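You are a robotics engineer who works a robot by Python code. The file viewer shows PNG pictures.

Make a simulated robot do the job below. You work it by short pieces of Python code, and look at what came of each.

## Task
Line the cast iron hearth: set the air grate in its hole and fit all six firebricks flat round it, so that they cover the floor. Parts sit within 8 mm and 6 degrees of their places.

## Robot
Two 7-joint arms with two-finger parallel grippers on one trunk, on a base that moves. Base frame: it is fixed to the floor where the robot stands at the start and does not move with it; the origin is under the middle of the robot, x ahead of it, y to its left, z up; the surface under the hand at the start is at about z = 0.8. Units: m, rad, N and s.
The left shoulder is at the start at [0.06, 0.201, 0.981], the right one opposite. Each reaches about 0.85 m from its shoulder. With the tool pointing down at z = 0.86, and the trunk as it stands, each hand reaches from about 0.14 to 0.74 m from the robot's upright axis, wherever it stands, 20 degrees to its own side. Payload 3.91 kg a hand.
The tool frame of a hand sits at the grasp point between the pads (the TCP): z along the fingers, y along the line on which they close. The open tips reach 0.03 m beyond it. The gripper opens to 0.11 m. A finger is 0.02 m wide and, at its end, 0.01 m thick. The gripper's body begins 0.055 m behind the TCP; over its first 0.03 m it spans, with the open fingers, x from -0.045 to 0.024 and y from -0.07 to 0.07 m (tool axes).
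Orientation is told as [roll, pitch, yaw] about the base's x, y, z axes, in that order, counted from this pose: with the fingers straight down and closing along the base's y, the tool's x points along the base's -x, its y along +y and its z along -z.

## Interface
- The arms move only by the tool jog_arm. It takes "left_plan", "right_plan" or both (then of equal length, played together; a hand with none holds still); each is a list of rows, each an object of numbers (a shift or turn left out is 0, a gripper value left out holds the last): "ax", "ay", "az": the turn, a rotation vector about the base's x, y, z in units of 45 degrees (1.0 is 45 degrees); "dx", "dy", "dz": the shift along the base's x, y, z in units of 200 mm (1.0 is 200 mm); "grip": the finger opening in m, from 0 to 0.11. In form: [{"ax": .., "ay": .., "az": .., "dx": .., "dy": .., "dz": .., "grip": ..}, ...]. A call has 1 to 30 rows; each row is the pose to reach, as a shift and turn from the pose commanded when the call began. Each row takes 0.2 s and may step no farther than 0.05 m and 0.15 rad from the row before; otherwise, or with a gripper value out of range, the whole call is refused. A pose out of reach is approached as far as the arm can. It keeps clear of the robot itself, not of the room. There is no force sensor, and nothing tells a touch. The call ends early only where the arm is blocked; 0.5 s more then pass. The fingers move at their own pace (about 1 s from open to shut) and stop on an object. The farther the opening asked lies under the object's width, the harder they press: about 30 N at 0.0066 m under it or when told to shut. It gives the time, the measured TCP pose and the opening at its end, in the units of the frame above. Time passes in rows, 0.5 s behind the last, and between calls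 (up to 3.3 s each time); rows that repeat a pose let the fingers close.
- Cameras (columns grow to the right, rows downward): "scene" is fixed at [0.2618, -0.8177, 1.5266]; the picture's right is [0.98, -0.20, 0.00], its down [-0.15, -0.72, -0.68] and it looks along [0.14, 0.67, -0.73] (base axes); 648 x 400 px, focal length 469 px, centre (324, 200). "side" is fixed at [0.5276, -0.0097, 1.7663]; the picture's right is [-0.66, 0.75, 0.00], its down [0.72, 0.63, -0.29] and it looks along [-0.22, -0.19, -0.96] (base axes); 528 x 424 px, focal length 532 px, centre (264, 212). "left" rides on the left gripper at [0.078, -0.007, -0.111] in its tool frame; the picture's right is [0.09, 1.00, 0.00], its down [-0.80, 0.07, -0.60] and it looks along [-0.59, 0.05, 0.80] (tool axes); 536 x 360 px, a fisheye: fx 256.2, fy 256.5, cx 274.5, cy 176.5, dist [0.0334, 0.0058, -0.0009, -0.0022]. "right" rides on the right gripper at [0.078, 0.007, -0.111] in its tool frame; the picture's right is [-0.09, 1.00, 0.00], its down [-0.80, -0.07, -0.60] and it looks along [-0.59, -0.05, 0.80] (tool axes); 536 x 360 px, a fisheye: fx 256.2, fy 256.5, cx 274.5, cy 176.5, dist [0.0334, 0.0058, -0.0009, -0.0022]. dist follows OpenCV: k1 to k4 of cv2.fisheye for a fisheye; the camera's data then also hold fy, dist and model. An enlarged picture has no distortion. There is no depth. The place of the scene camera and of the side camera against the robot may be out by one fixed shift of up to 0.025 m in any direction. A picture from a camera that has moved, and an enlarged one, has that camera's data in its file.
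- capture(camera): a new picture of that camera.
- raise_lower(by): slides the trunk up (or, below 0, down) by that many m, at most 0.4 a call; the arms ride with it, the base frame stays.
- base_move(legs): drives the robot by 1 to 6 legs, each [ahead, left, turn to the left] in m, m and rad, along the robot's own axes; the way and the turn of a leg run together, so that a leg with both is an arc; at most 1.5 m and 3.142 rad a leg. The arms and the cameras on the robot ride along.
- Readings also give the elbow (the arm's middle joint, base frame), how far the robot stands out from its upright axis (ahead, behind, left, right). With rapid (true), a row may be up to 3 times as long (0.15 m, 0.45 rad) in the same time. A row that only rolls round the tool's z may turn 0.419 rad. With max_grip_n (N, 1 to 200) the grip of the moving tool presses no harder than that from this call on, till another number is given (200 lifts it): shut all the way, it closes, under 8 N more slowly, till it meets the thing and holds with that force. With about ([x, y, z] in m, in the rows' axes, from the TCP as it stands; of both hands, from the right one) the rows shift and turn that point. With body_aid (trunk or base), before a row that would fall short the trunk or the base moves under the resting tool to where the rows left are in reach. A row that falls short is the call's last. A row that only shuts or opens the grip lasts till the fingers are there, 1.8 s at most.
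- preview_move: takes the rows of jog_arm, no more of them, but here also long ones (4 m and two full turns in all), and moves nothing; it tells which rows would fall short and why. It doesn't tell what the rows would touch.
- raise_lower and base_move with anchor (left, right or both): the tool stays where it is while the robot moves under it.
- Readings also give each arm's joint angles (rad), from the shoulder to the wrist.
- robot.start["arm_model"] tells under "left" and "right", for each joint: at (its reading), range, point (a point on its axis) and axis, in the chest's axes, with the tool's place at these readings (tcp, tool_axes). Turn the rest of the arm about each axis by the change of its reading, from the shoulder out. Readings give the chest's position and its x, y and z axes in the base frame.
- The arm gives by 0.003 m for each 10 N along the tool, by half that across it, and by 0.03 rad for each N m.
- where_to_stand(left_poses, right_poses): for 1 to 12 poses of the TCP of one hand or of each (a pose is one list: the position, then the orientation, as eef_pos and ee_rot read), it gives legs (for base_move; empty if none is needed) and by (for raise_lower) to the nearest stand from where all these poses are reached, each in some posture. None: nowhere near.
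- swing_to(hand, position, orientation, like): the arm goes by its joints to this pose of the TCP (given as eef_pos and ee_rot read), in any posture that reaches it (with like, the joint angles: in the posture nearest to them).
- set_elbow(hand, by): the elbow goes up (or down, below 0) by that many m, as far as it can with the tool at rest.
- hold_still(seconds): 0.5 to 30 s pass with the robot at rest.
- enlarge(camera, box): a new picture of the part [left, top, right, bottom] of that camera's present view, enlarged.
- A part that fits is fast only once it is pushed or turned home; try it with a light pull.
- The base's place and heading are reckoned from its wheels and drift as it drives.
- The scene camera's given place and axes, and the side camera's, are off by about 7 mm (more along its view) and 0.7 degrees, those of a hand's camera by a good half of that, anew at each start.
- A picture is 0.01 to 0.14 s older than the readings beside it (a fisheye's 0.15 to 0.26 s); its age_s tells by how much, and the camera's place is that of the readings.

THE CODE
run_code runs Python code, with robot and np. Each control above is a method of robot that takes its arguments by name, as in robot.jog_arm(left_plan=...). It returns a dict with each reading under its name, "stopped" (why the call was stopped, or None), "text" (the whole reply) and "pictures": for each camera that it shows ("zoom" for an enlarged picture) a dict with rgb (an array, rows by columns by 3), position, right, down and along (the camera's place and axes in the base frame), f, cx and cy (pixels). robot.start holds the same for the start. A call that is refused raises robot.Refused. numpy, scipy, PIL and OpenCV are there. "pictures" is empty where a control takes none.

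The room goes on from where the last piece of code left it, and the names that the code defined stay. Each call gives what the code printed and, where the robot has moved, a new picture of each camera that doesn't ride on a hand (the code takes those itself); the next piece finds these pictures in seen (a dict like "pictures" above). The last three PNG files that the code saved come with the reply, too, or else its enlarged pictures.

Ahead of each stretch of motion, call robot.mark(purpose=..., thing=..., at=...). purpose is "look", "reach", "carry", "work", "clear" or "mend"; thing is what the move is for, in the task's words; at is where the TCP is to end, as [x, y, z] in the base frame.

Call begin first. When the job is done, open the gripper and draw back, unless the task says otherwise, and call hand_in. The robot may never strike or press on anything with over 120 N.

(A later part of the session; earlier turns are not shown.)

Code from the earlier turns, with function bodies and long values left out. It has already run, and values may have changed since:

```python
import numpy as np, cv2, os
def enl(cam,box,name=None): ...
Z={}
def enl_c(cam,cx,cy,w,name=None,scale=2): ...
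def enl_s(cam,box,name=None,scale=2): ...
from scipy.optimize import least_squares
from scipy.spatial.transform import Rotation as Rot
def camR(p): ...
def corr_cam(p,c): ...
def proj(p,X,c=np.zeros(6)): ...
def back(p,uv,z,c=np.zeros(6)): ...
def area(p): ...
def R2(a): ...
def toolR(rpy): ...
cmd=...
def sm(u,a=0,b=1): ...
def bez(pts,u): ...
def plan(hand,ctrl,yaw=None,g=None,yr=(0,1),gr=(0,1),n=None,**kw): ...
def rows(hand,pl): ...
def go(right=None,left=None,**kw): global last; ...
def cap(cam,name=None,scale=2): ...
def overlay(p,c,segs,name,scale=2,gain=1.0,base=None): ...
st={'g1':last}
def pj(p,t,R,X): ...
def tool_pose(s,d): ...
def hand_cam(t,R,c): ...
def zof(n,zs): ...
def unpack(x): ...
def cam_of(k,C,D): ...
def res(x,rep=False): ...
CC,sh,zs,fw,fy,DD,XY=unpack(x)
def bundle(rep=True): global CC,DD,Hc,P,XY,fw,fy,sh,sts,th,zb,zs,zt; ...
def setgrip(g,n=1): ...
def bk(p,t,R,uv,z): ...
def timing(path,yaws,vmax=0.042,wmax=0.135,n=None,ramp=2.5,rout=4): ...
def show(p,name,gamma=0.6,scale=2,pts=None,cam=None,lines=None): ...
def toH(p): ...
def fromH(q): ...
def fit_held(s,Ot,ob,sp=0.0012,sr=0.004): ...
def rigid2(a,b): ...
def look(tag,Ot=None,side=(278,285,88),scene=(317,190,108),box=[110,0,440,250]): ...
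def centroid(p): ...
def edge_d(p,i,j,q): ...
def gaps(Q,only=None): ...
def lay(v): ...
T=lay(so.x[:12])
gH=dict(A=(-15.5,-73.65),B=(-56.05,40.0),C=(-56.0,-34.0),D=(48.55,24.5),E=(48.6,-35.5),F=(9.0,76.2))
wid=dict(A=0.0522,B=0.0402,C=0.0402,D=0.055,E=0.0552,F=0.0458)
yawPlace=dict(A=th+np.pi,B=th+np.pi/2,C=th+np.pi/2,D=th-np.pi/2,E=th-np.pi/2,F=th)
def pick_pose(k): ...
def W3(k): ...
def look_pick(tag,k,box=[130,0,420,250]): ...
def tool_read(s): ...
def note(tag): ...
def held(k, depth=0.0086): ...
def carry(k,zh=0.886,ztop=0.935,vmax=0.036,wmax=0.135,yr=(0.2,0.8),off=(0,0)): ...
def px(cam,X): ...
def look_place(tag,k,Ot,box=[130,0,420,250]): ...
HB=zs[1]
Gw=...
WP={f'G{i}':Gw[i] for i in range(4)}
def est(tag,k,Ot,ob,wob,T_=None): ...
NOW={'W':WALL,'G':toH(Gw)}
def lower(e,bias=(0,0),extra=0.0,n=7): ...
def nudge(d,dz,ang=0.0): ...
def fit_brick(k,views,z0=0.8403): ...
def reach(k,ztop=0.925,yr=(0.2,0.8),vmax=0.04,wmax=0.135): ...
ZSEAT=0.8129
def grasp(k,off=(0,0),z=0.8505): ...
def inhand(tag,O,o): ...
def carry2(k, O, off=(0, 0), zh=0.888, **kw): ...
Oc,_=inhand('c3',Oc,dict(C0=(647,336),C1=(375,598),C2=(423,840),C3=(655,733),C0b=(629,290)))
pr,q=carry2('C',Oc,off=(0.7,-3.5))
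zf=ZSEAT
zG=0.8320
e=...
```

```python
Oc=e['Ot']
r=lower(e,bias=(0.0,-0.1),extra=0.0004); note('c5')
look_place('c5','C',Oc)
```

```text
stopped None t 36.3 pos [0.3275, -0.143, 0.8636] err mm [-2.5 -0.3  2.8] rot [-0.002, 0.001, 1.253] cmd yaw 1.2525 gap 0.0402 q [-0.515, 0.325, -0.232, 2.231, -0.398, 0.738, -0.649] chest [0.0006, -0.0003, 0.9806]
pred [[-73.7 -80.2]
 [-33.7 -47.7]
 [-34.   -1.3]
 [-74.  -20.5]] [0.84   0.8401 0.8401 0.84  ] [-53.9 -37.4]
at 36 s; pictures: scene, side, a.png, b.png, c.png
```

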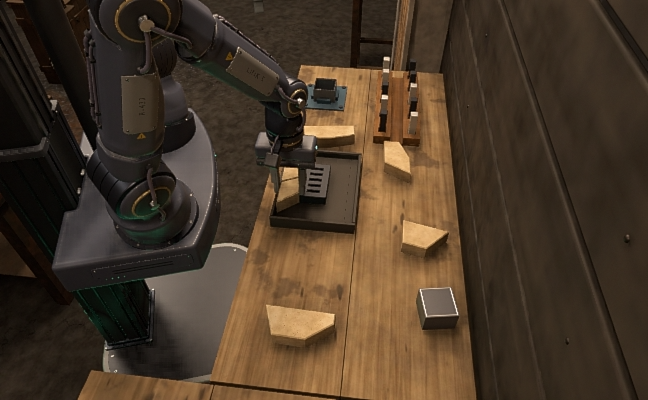

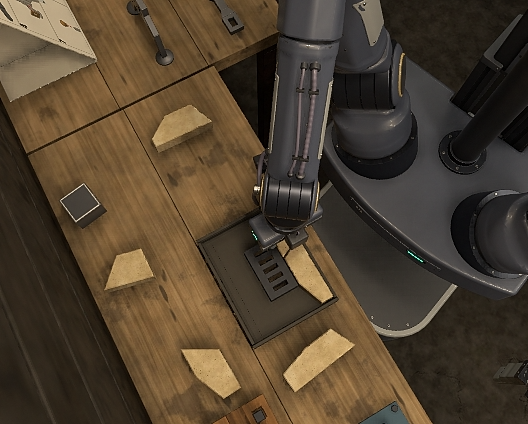

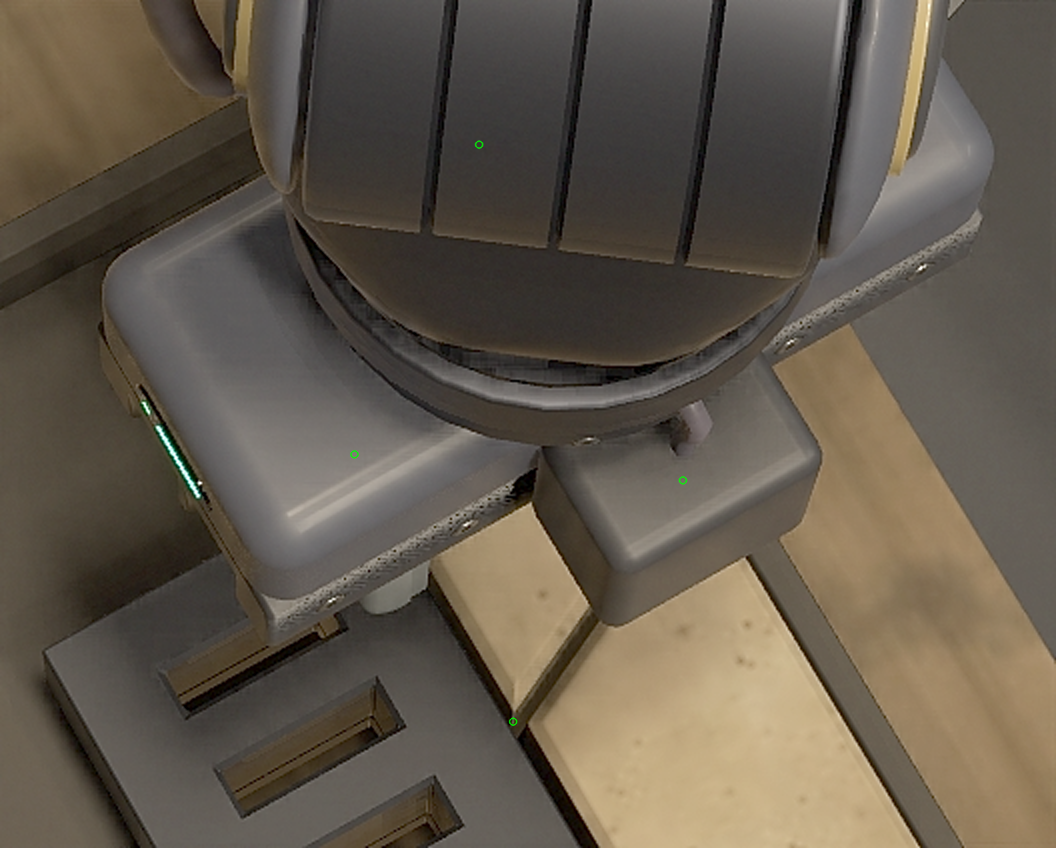

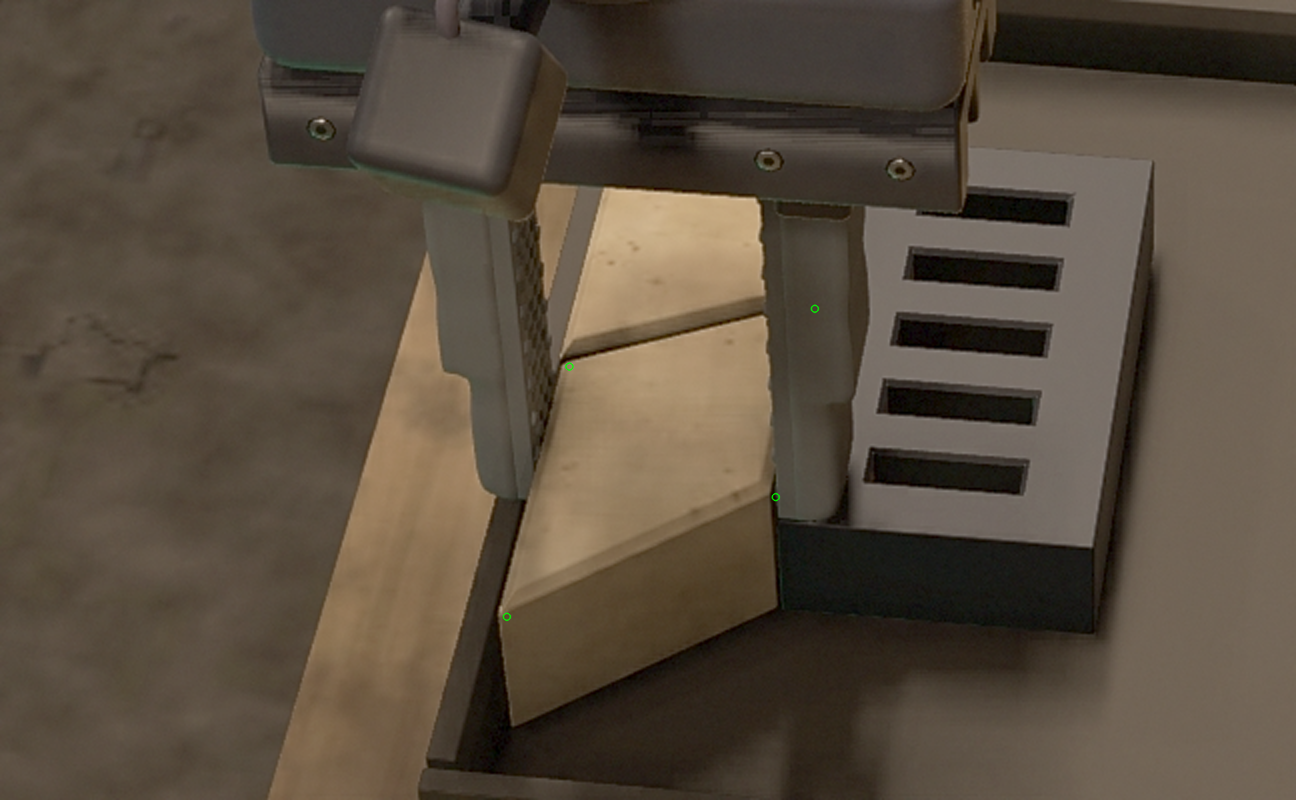

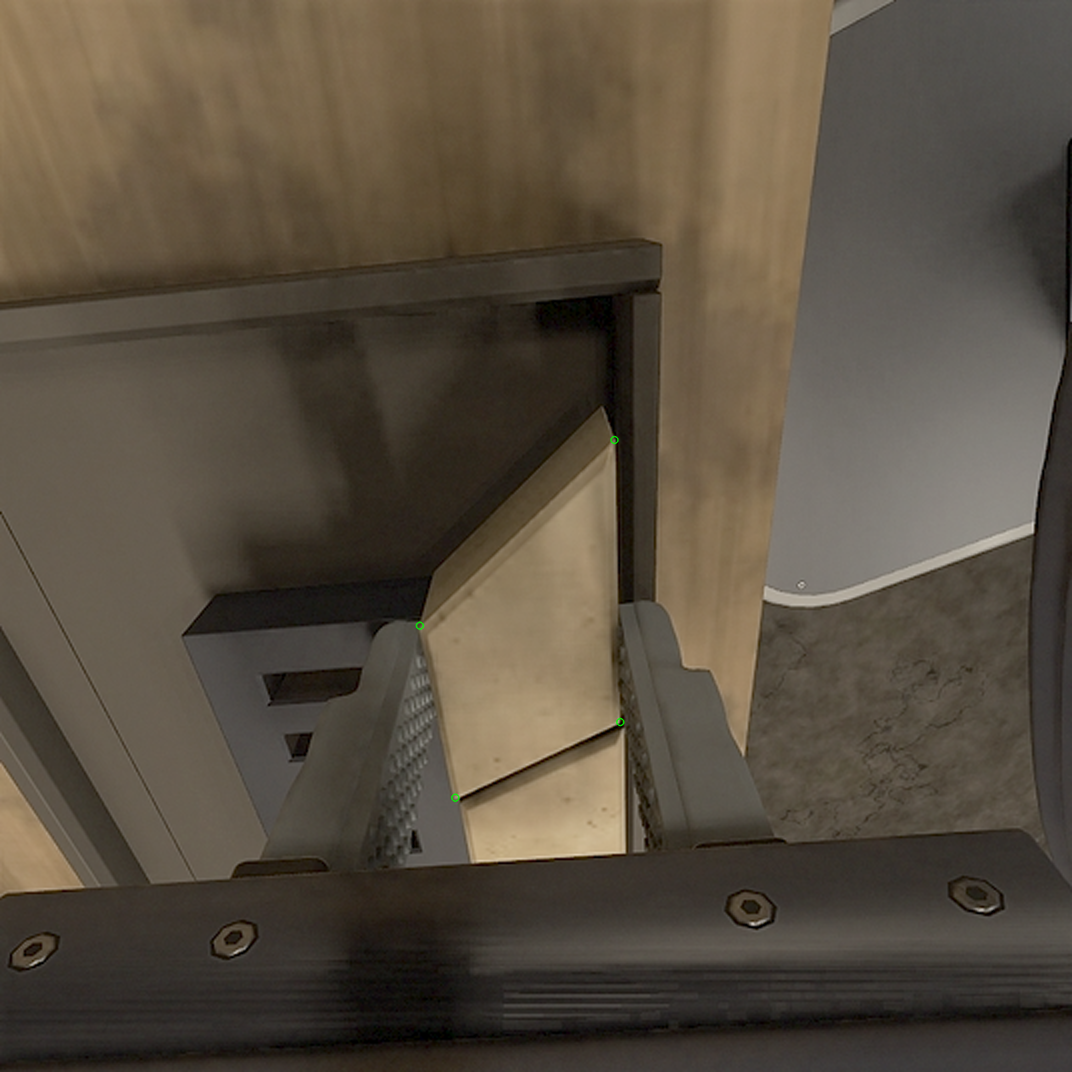

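```python
e=est('c5','C',Oc,{'side':dict(C2=(514,720)),'scene':dict(C0=(500,610),C1=(771,491),C3=(562,361),C0b=(512,727),C1b=(777,606)),'right':dict(C0=(614,440),C1=(420,626),C2=(455,799),C0b=(603,405))},dict(o0=(661,244)))
print(e['d'],e['drop'],e['tipgap'])
print(toH(bk(Z['side_c5'],*corr_cam(Z['side_c5'],CC['side']),(43,652),zG)),toH(bk(Z['side_c4'],*corr_cam(Z['side_c4'],CC['side']),(46,648),zG)))
```

```text
tool d [-0.9 -0.4  1.5 -2.2  2.2 -2.2] in hand [-0.1 -0.1 -0.1 -0.3  3.5  0.2]
res [ 1. -7.  0.  1. -1.  2.  2.  1.  1. -4. -0. -1.  0.  1. -0.  0.  0. -1.
 -0.  0.  1. -1.]
tool-cmd mm [-2.2 -0.5  2.9] tip z 0.8337 bottom z [0.8145 0.8143 0.814  0.8142]
need turn deg -0.21 shift in hearth mm [-1.34  1.77]
{'C30-W': [2.9, 3.0], 'C12-G': [0.2, 0.4], 'C23-B': [3.0, 3.2]}
[-0.00070771  0.00210935] 0.0013579702047774589 0.0016864955237230195
[ 20.11795702 -45.82748788] [ 19.44104484 -46.13974737]
at 36 s; pictures: none, as the robot has not moved
```

```python
r=nudge(e['d']*0.85,0.0008,ang=-0.002); note('c6')
look_place('c6','C',Oc)
```

```text
stopped None t 37.0 pos [0.327, -0.1408, 0.864] err mm [-2.4  0.1  4. ] rot [-0.008, 0.003, 1.251] cmd yaw 1.2505 gap 0.0402 q [-0.524, 0.326, -0.234, 2.232, -0.407, 0.735, -0.63] chest [0.0004, -0.0007, 0.9805]
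pred [[-74.8 -78.5]
 [-34.8 -46.1]
 [-35.    0.3]
 [-75.  -18.7]] [0.8398 0.84   0.8399 0.8397] [-54.9 -35.7]
at 37 s; pictures: scene, side, a.png, b.png, c.png
```

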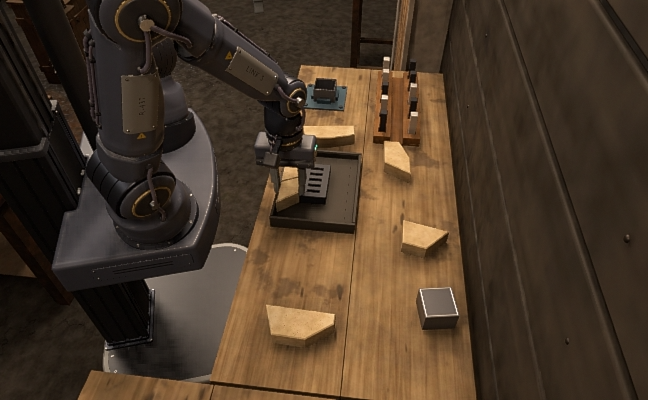

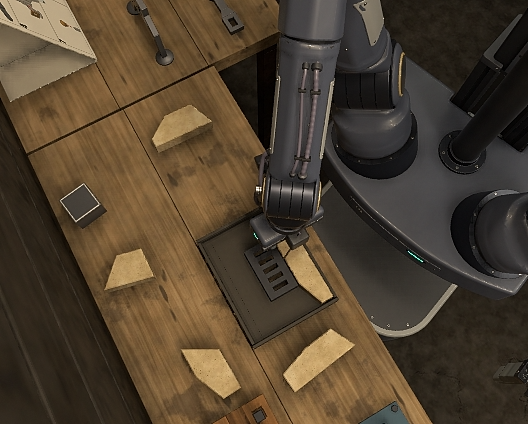

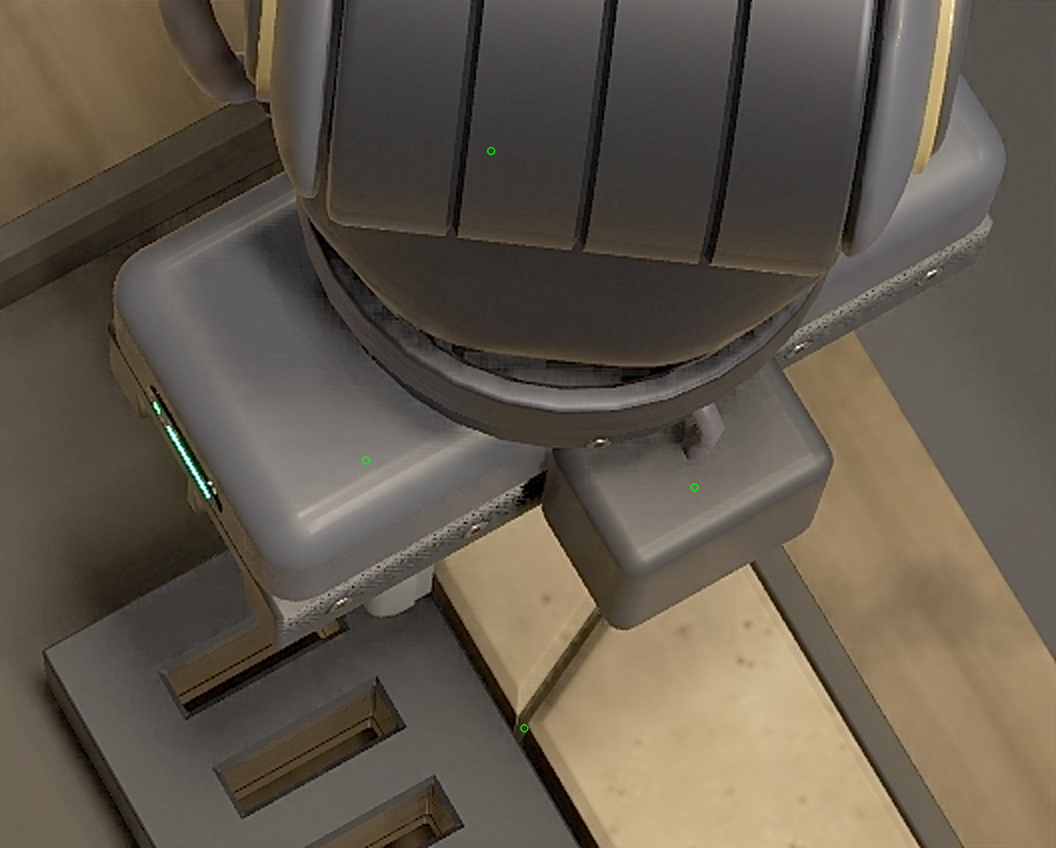

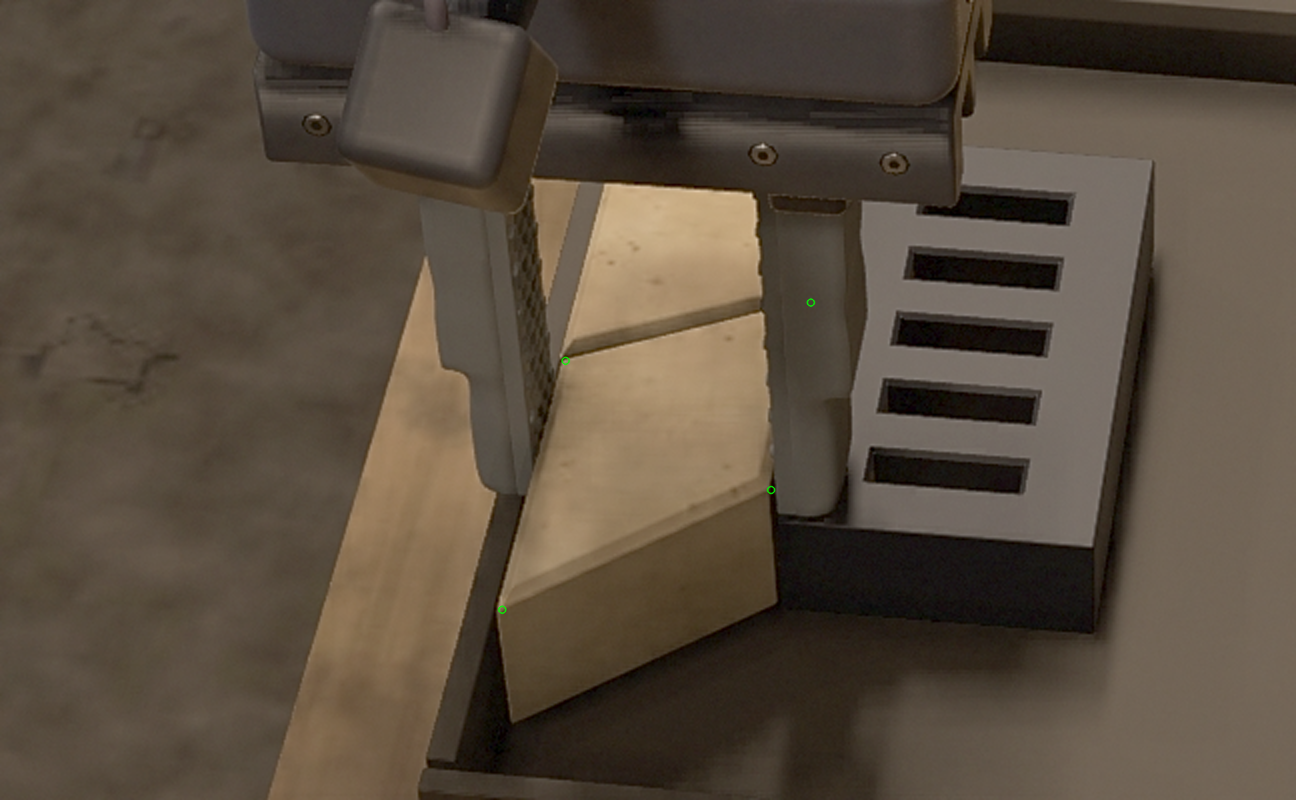

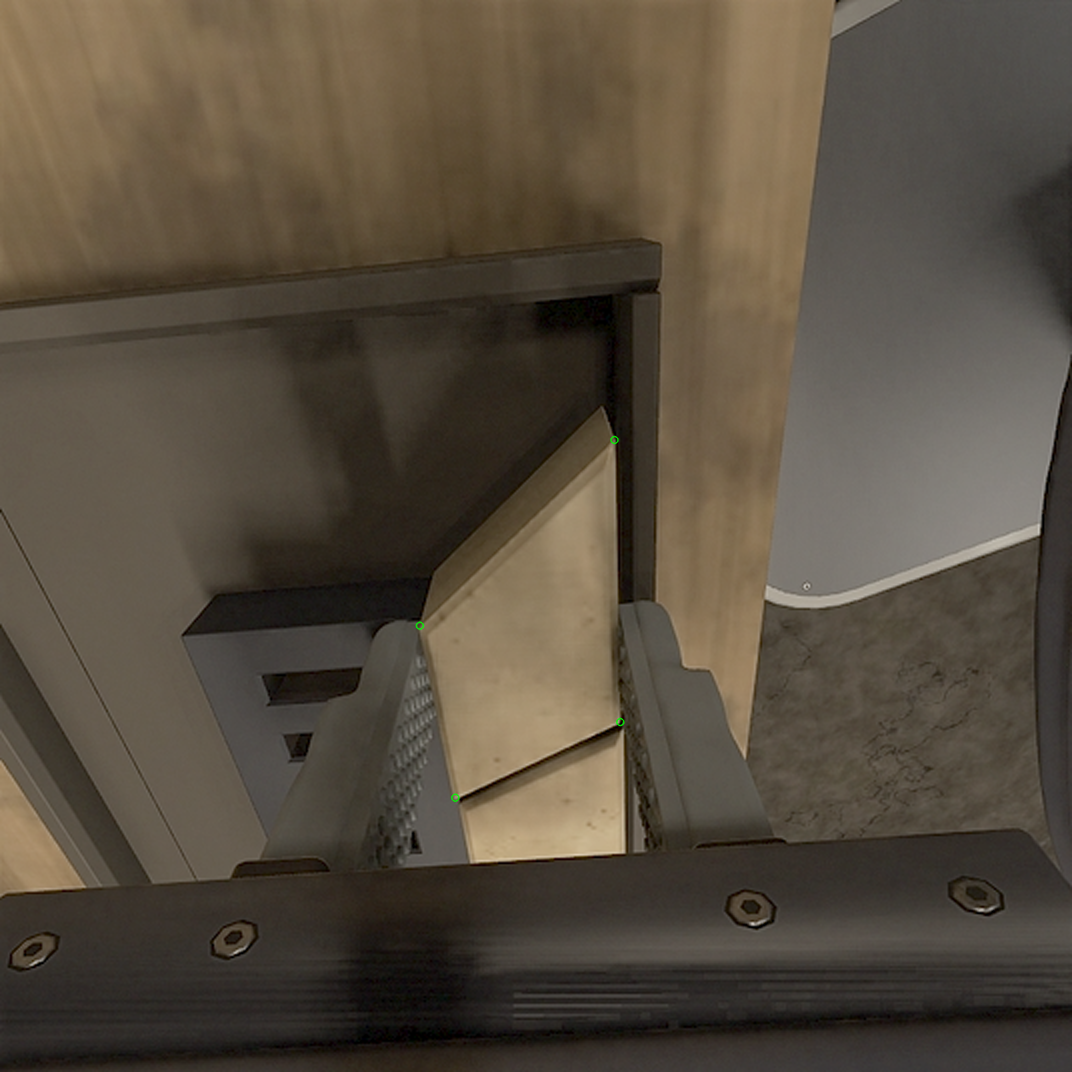

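```python
def release(k,up):
    c=cmd['right']; p0=c['p']+[0,0,up]
    robot.mark(purpose='clear',thing='firebrick',at=[float(p0[0]),float(p0[1]),0.90])
    return go(right=[(p0,c['yaw'],0.0),(p0,c['yaw'],wid[k]+0.010)])
def look_hearth(tag,ks,name='a.png',c=(0,0),w=150):
    a=px('side',np.r_[fromH(c),0.84]); Z['side_'+tag]=enl_c('side',a[0],a[1],w)
    pts=np.concatenate([np.c_[fromH(T[k]),np.full(len(T[k]),0.8403)] for k in ks]+[Gw])
    show(Z['side_'+tag],name,pts=pts,cam=corr_cam(Z['side_'+tag],CC['side']),gamma=0.8)
r=release('C',0.003)
pr,pw=reach('A',yr=(0.12,0.88))
print(len(pr),[ (p.round(3).tolist(),round(y,2)) for p,y,_ in pr[:5]])
robot.mark(purpose='reach',thing='firebrick',at=[float(pw[0]),float(pw[1]),0.851])
r=go(right=pr); note('a1')
look_pick('a1','A')
look_hearth('a1','BC',c=(-40,-35),w=100)
```

```text
stopped None t 37.9 pos [0.3284, -0.1395, 0.8635] err mm [-1.   1.4  0.5] rot [0.001, 0.001, 1.248] cmd yaw 1.2505 gap 0.05 q [-0.518, 0.328, -0.229, 2.225, -0.391, 0.744, -0.641] chest [0.001, -0.0004, 0.9804]
17 [([0.329, -0.141, 0.868], np.float64(1.25)), ([0.329, -0.145, 0.892], np.float64(1.25)), ([0.328, -0.154, 0.904], np.float64(1.13)), ([0.326, -0.169, 0.914], np.float64(0.99)), ([0.323, -0.191, 0.921], np.float64(0.86))]
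stopped None t 41.9 pos [0.2886, -0.4397, 0.8805] err mm [-1.6  1.1  0.5] rot [0.001, 0.002, -0.361] cmd yaw -0.3622 gap 0.0739 q [0.0, 0.103, -0.737, 2.018, -0.26, 0.829, -0.209] chest [0.0008, -0.001, 0.9805]
at 42 s; pictures: scene, side, b.png, c.png, a.png
```

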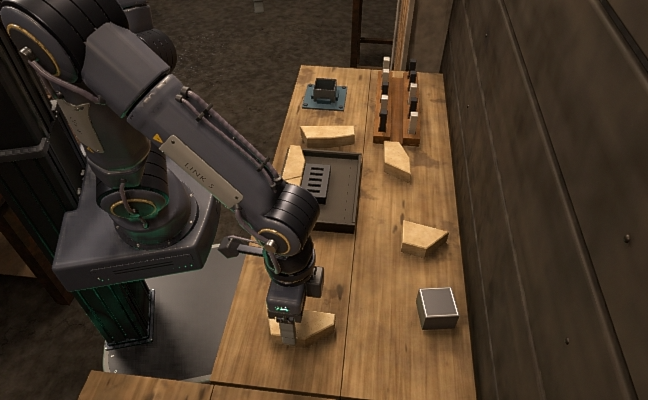

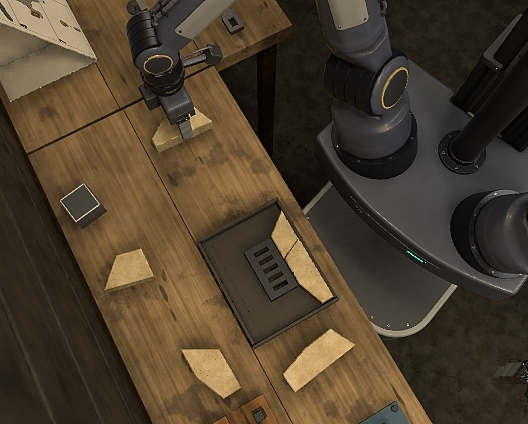

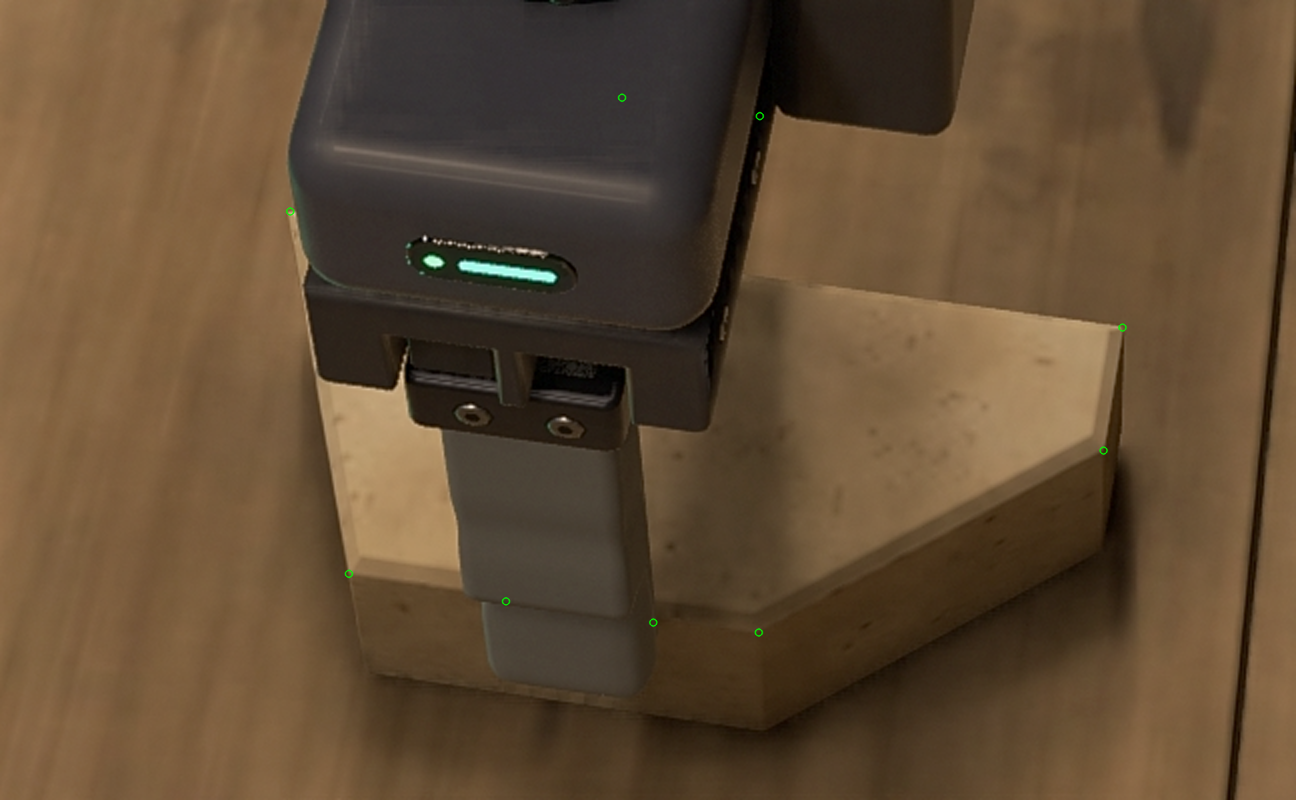

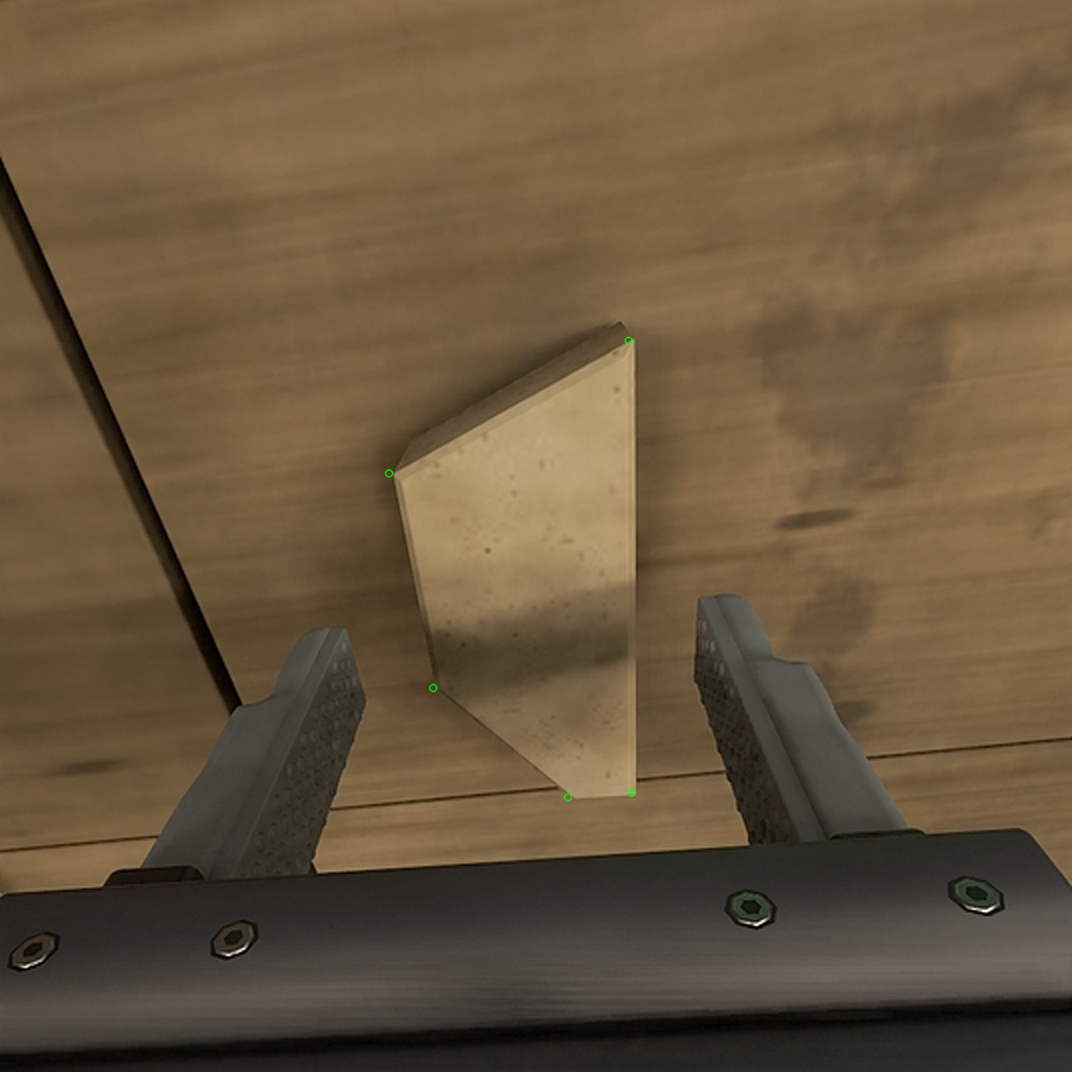

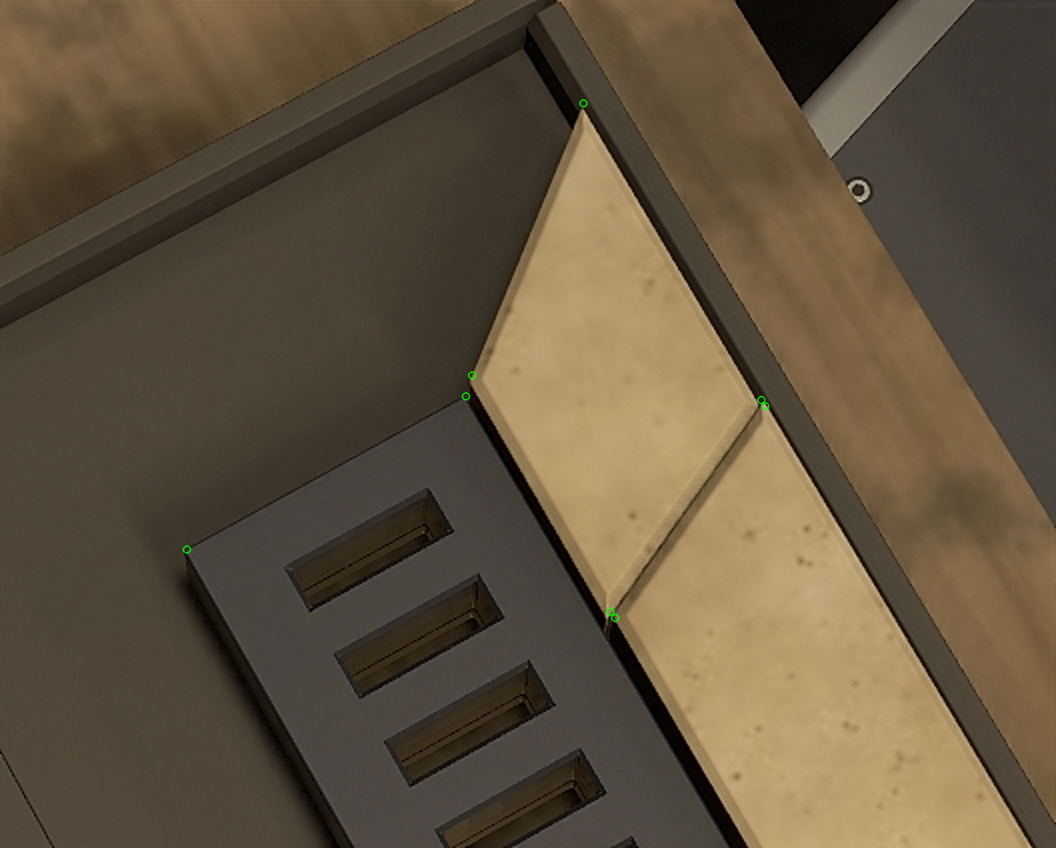

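```python
fit_brick('C',{'side_a1':dict(C0=(583,109),C1=(470,381),C2=(610,617),C3=(762,404))})
cam=corr_cam(Z['side_a1'],CC['side'])
for i,uv in enumerate([(464,398),(184,553)]): Gw[i]=bk(Z['side_a1'],*cam,uv,zG); WP[f'G{i}']=Gw[i]
NOW['G']=toH(Gw); print(NOW['G'].round(1))
Oa=grasp('A',off=(0.0008,0.0003),z=0.8515)
```

```text
C off mm [0.6 0.8] deg 0.07 z 0.8406 res [-1. -1.  1. -0.  0. -0. -1.  1.]
{'C30-W': [2.1, 2.2], 'C12-G': [1.0, 1.0], 'C23-B': [0.4, 0.5]}
[[-33.9 -46. ]
 [ 20.3 -45.7]
 [ 19.5  51.9]
 [-34.3  51.8]]
stopped None t 44.0 pos [0.2879, -0.4398, 0.8525] err mm [-3.1  0.7  1. ] rot [0.003, 0.001, -0.361] cmd yaw -0.3622 gap 0.0523 q [0.056, 0.182, -0.733, 2.051, -0.194, 0.719, -0.278] chest [0.0004, -0.0002, 0.9805]
at 44 s; pictures: scene, side, a.png
```

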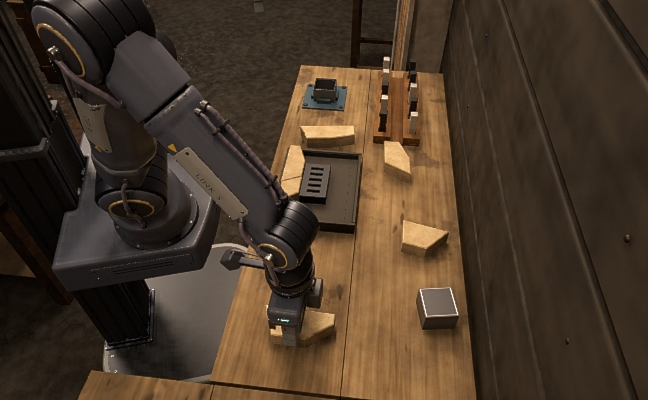

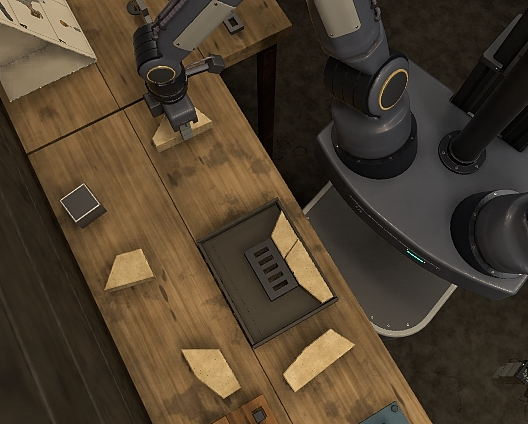

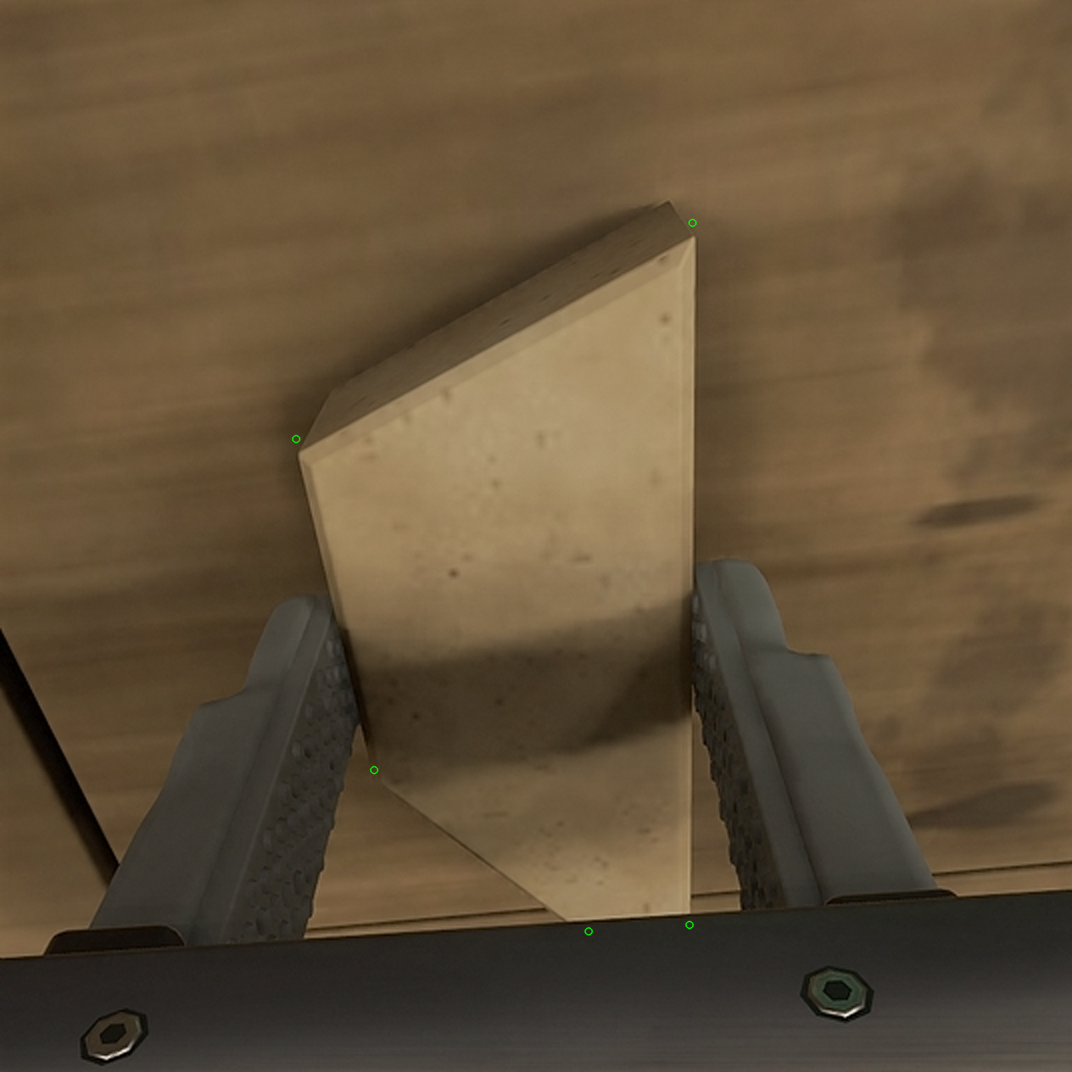

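```python
Oa,_=inhand('a3',Oa,dict(A0=(696,236),A1=(298,453),A2=(377,782),A0b=(668,201),A1b=(330,392)))
pr,q=carry2('A',Oa,off=(5.5,-0.8),yr=(0.04,0.92),wmax=0.142,ztop=0.94)
def check(pr):
    p0=cmd['right']['p']; y0=cmd['right']['yaw']; m=[0,0]
    for p,y,g in pr:
        m=[max(m[0],np.linalg.norm(p-p0)),max(m[1],abs(y-y0))]; p0,y0=p,y
    print(len(pr),'max step',np.round(m,3))
    for p,y,g in pr[:4]+pr[-7:]: print(p.round(3),round(np.degrees(y),1),round(g,3))
check(pr)
print(robot.preview_move(right_plan=rows('right',pr))['text'])
```

```text
in hand [-1.3  0.2 -1.3 -3.2] [-2.  1. -0. -0. -1. -1.  1.  0.  2. -1.]
27 max step [0.019 0.14 ]
[ 0.291 -0.44   0.856] -20.8 0.0
[ 0.291 -0.44   0.872] -18.3 0.0
[ 0.291 -0.439  0.886] -10.5 0.0
[ 0.292 -0.436  0.897] -2.4 0.0
[ 0.354 -0.211  0.932] 133.9 0.0
[ 0.356 -0.204  0.926] 141.9 0.0
[ 0.358 -0.199  0.919] 149.9 0.0
[ 0.358 -0.196  0.912] 157.5 0.0
[ 0.359 -0.194  0.901] 161.4 0.0
[ 0.359 -0.194  0.89 ] 161.4 0.0
[ 0.359 -0.194  0.888] 161.4 0.0
every row is in reach
at 44 s; pictures: scene, side
```

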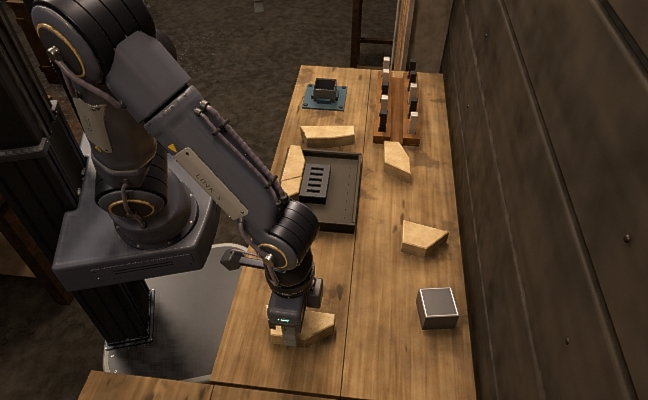

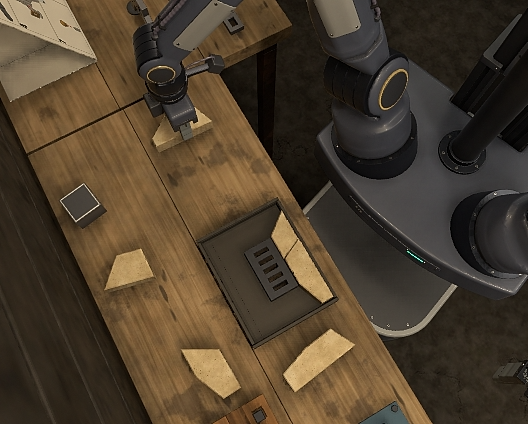

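```python
pr,q=carry2('A',Oa,off=(5.5,-0.8),yr=(0.04,0.86),wmax=0.138,ztop=0.94,vmax=0.025)
check(pr); assert len(pr)<=30
robot.mark(purpose='carry',thing='firebrick',at=[float(q[0]),float(q[1]),0.864])
r=go(right=pr); note('a4')
look_place('a4','A',Oa)
```

```text
29 max step [0.017 0.134]
[ 0.291 -0.44   0.855] -20.8 0.0
[ 0.291 -0.44   0.869] -20.1 0.0
[ 0.291 -0.439  0.881] -12.5 0.0
[ 0.292 -0.438  0.893] -4.9 0.0
[ 0.353 -0.215  0.934] 141.1 0.0
[ 0.355 -0.208  0.929] 148.8 0.0
[ 0.357 -0.202  0.924] 156.5 0.0
[ 0.358 -0.196  0.913] 161.4 0.0
[ 0.359 -0.194  0.897] 161.4 0.0
[ 0.359 -0.194  0.889] 161.4 0.0
[ 0.359 -0.194  0.888] 161.4 0.0
stopped None t 50.2 pos [0.3567, -0.1949, 0.8904] err mm [-2.3 -0.8  2.4] rot [0.0, -0.004, 2.812] cmd yaw 2.8167 gap 0.0523 q [-0.405, 0.255, -0.286, 2.124, -0.368, 0.855, -2.433] chest [0.0007, 0.0002, 0.9807]
pred [[  45.6 -101.4]
 [  24.8  -49.1]
 [ -30.6  -49.1]
 [ -71.8  -82.2]
 [ -71.8 -101.1]] [0.8668 0.8669 0.8671 0.8673 0.8673] [-20.7 -76.6]
at 50 s; pictures: scene, side, a.png, b.png, c.png
```

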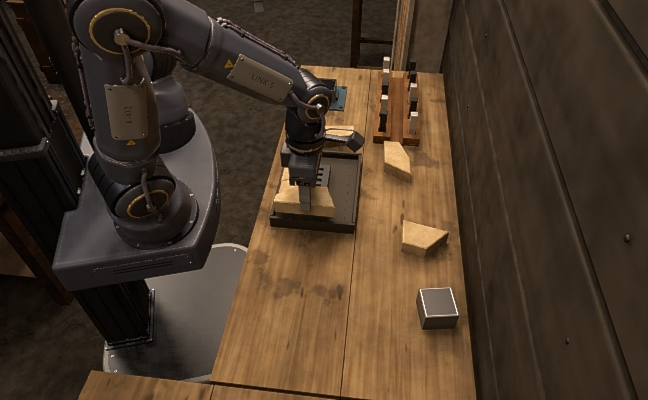

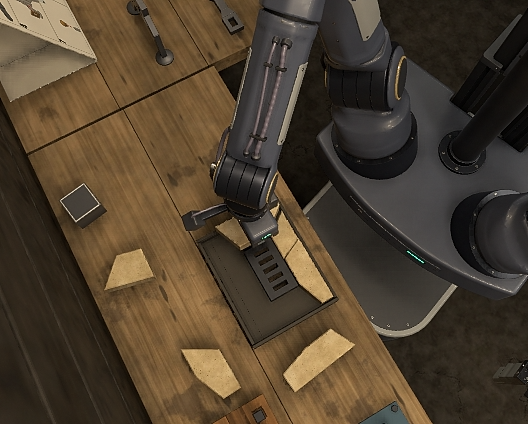

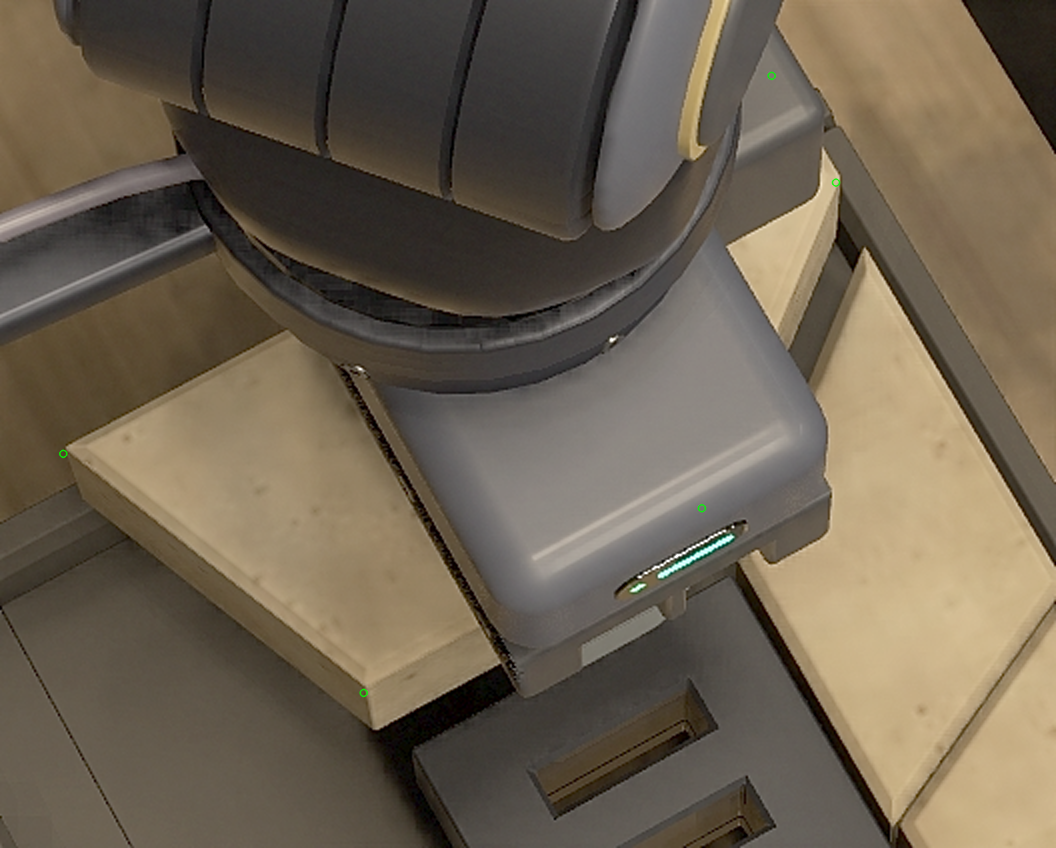

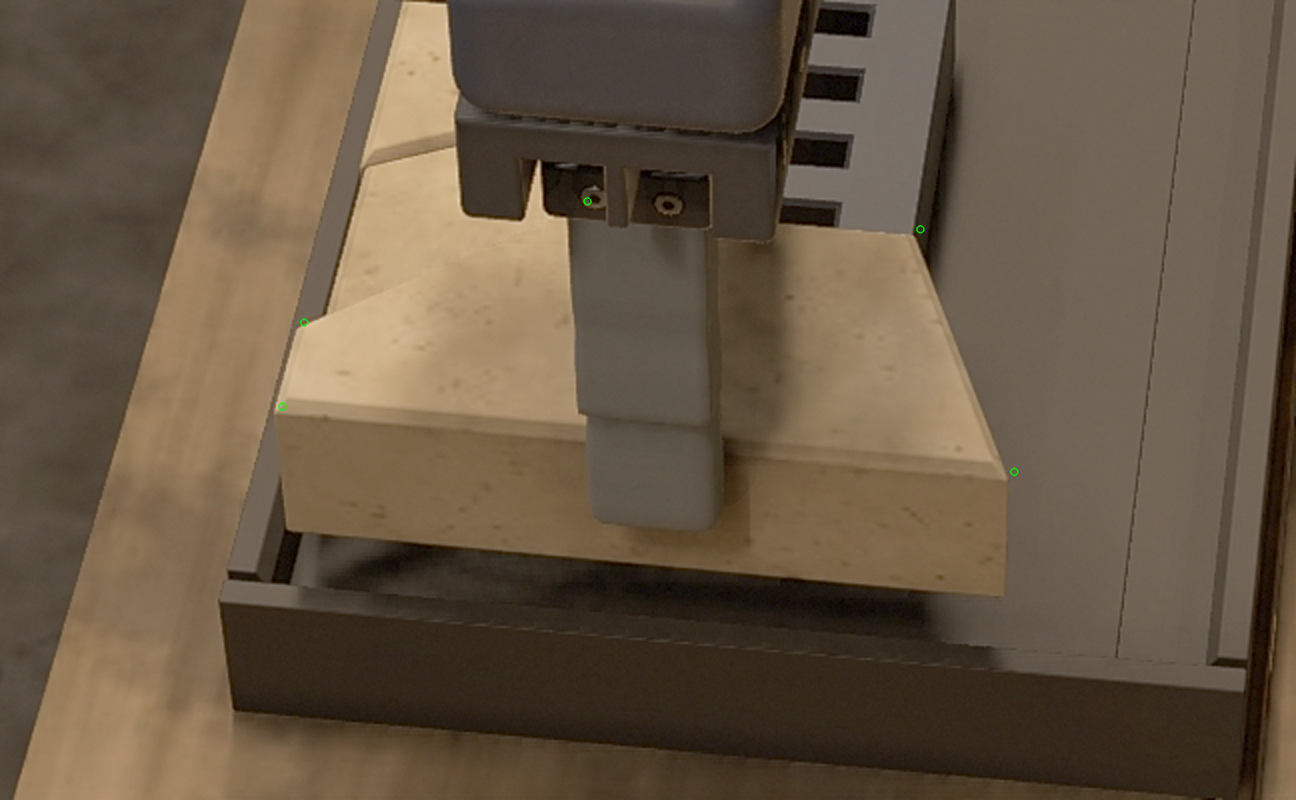

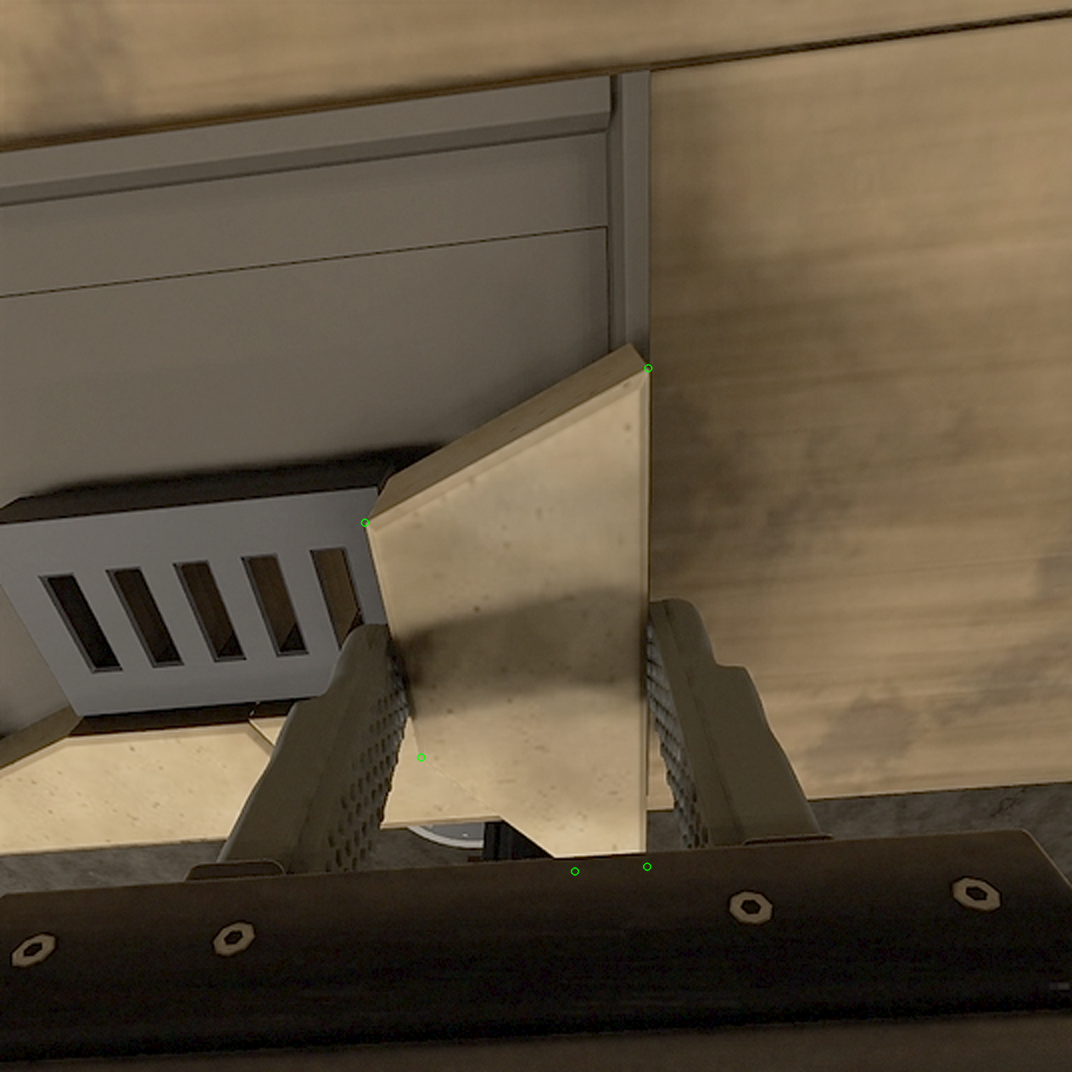

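```python
e=est('a4','A',Oa,{'side':dict(A0=(66,449),A1=(368,688),A1b=(374,731),A3=(840,177)),'scene':dict(A0=(1007,480),A1=(913,235),A3=(298,329),A4=(276,413),A0b=(1004,596),A4b=(287,530)),'right':dict(A0=(649,368),A1=(365,523),A0b=(630,344))},dict(G3=(78,716),o1=(650,70),G1=(377,486)))
print(e['d'],e['drop'],e['tipgap'])
```

```text
tool d [-1.2 -0.5 -1.  -2.6  3.   0.7] in hand [ 0.  -0.2  0.   0.4 -0.2  1. ]
res [ 2. -1. -0. -1.  2. -2. -1.  0.  0. -0.  1.  2. -0.  0. -0.  0. -0. -1.
  1. -1. -1.  0. -1. -1. -0. -1.  1.  1.  2.  0.  1.  0.]
tool-cmd mm [-2.3 -0.9  0.2] tip z 0.8582 bottom z [0.8383 0.8383 0.8386 0.839  0.839 ]
need turn deg 0.1 shift in hearth mm [-3.29  2.36]
{'A40-W': [-0.9, -1.2], 'A34-W': [4.6, 4.7], 'A12-G': [4.3, 4.0], 'A23-C': [5.3, 5.1]}
[-0.00236637  0.0032931 ] 0.025733959444049992 0.026180404616885755
at 50 s; pictures: none, as the robot has not moved
```

```python
Oa=e['Ot']
r=lower(e,bias=(-0.3,0.2),extra=0.0002); note('a5')
look_place('a5','A',Oa)
```

```text
stopped None t 51.9 pos [0.3541, -0.1896, 0.8638] err mm [-2.3  0.9  1.7] rot [0.002, -0.004, 2.821] cmd yaw 2.8184 gap 0.0523 q [-0.387, 0.318, -0.286, 2.159, -0.382, 0.757, -2.417] chest [0.0003, -0.0, 0.9808]
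pred [[ 42.  -97.4]
 [ 20.7 -45.3]
 [-34.6 -45.8]
 [-75.6 -79.2]
 [-75.4 -98.1]] [0.8406 0.8406 0.8408 0.841  0.8411] [-24.6 -73.2]
at 52 s; pictures: scene, side, a.png, b.png, c.png
```

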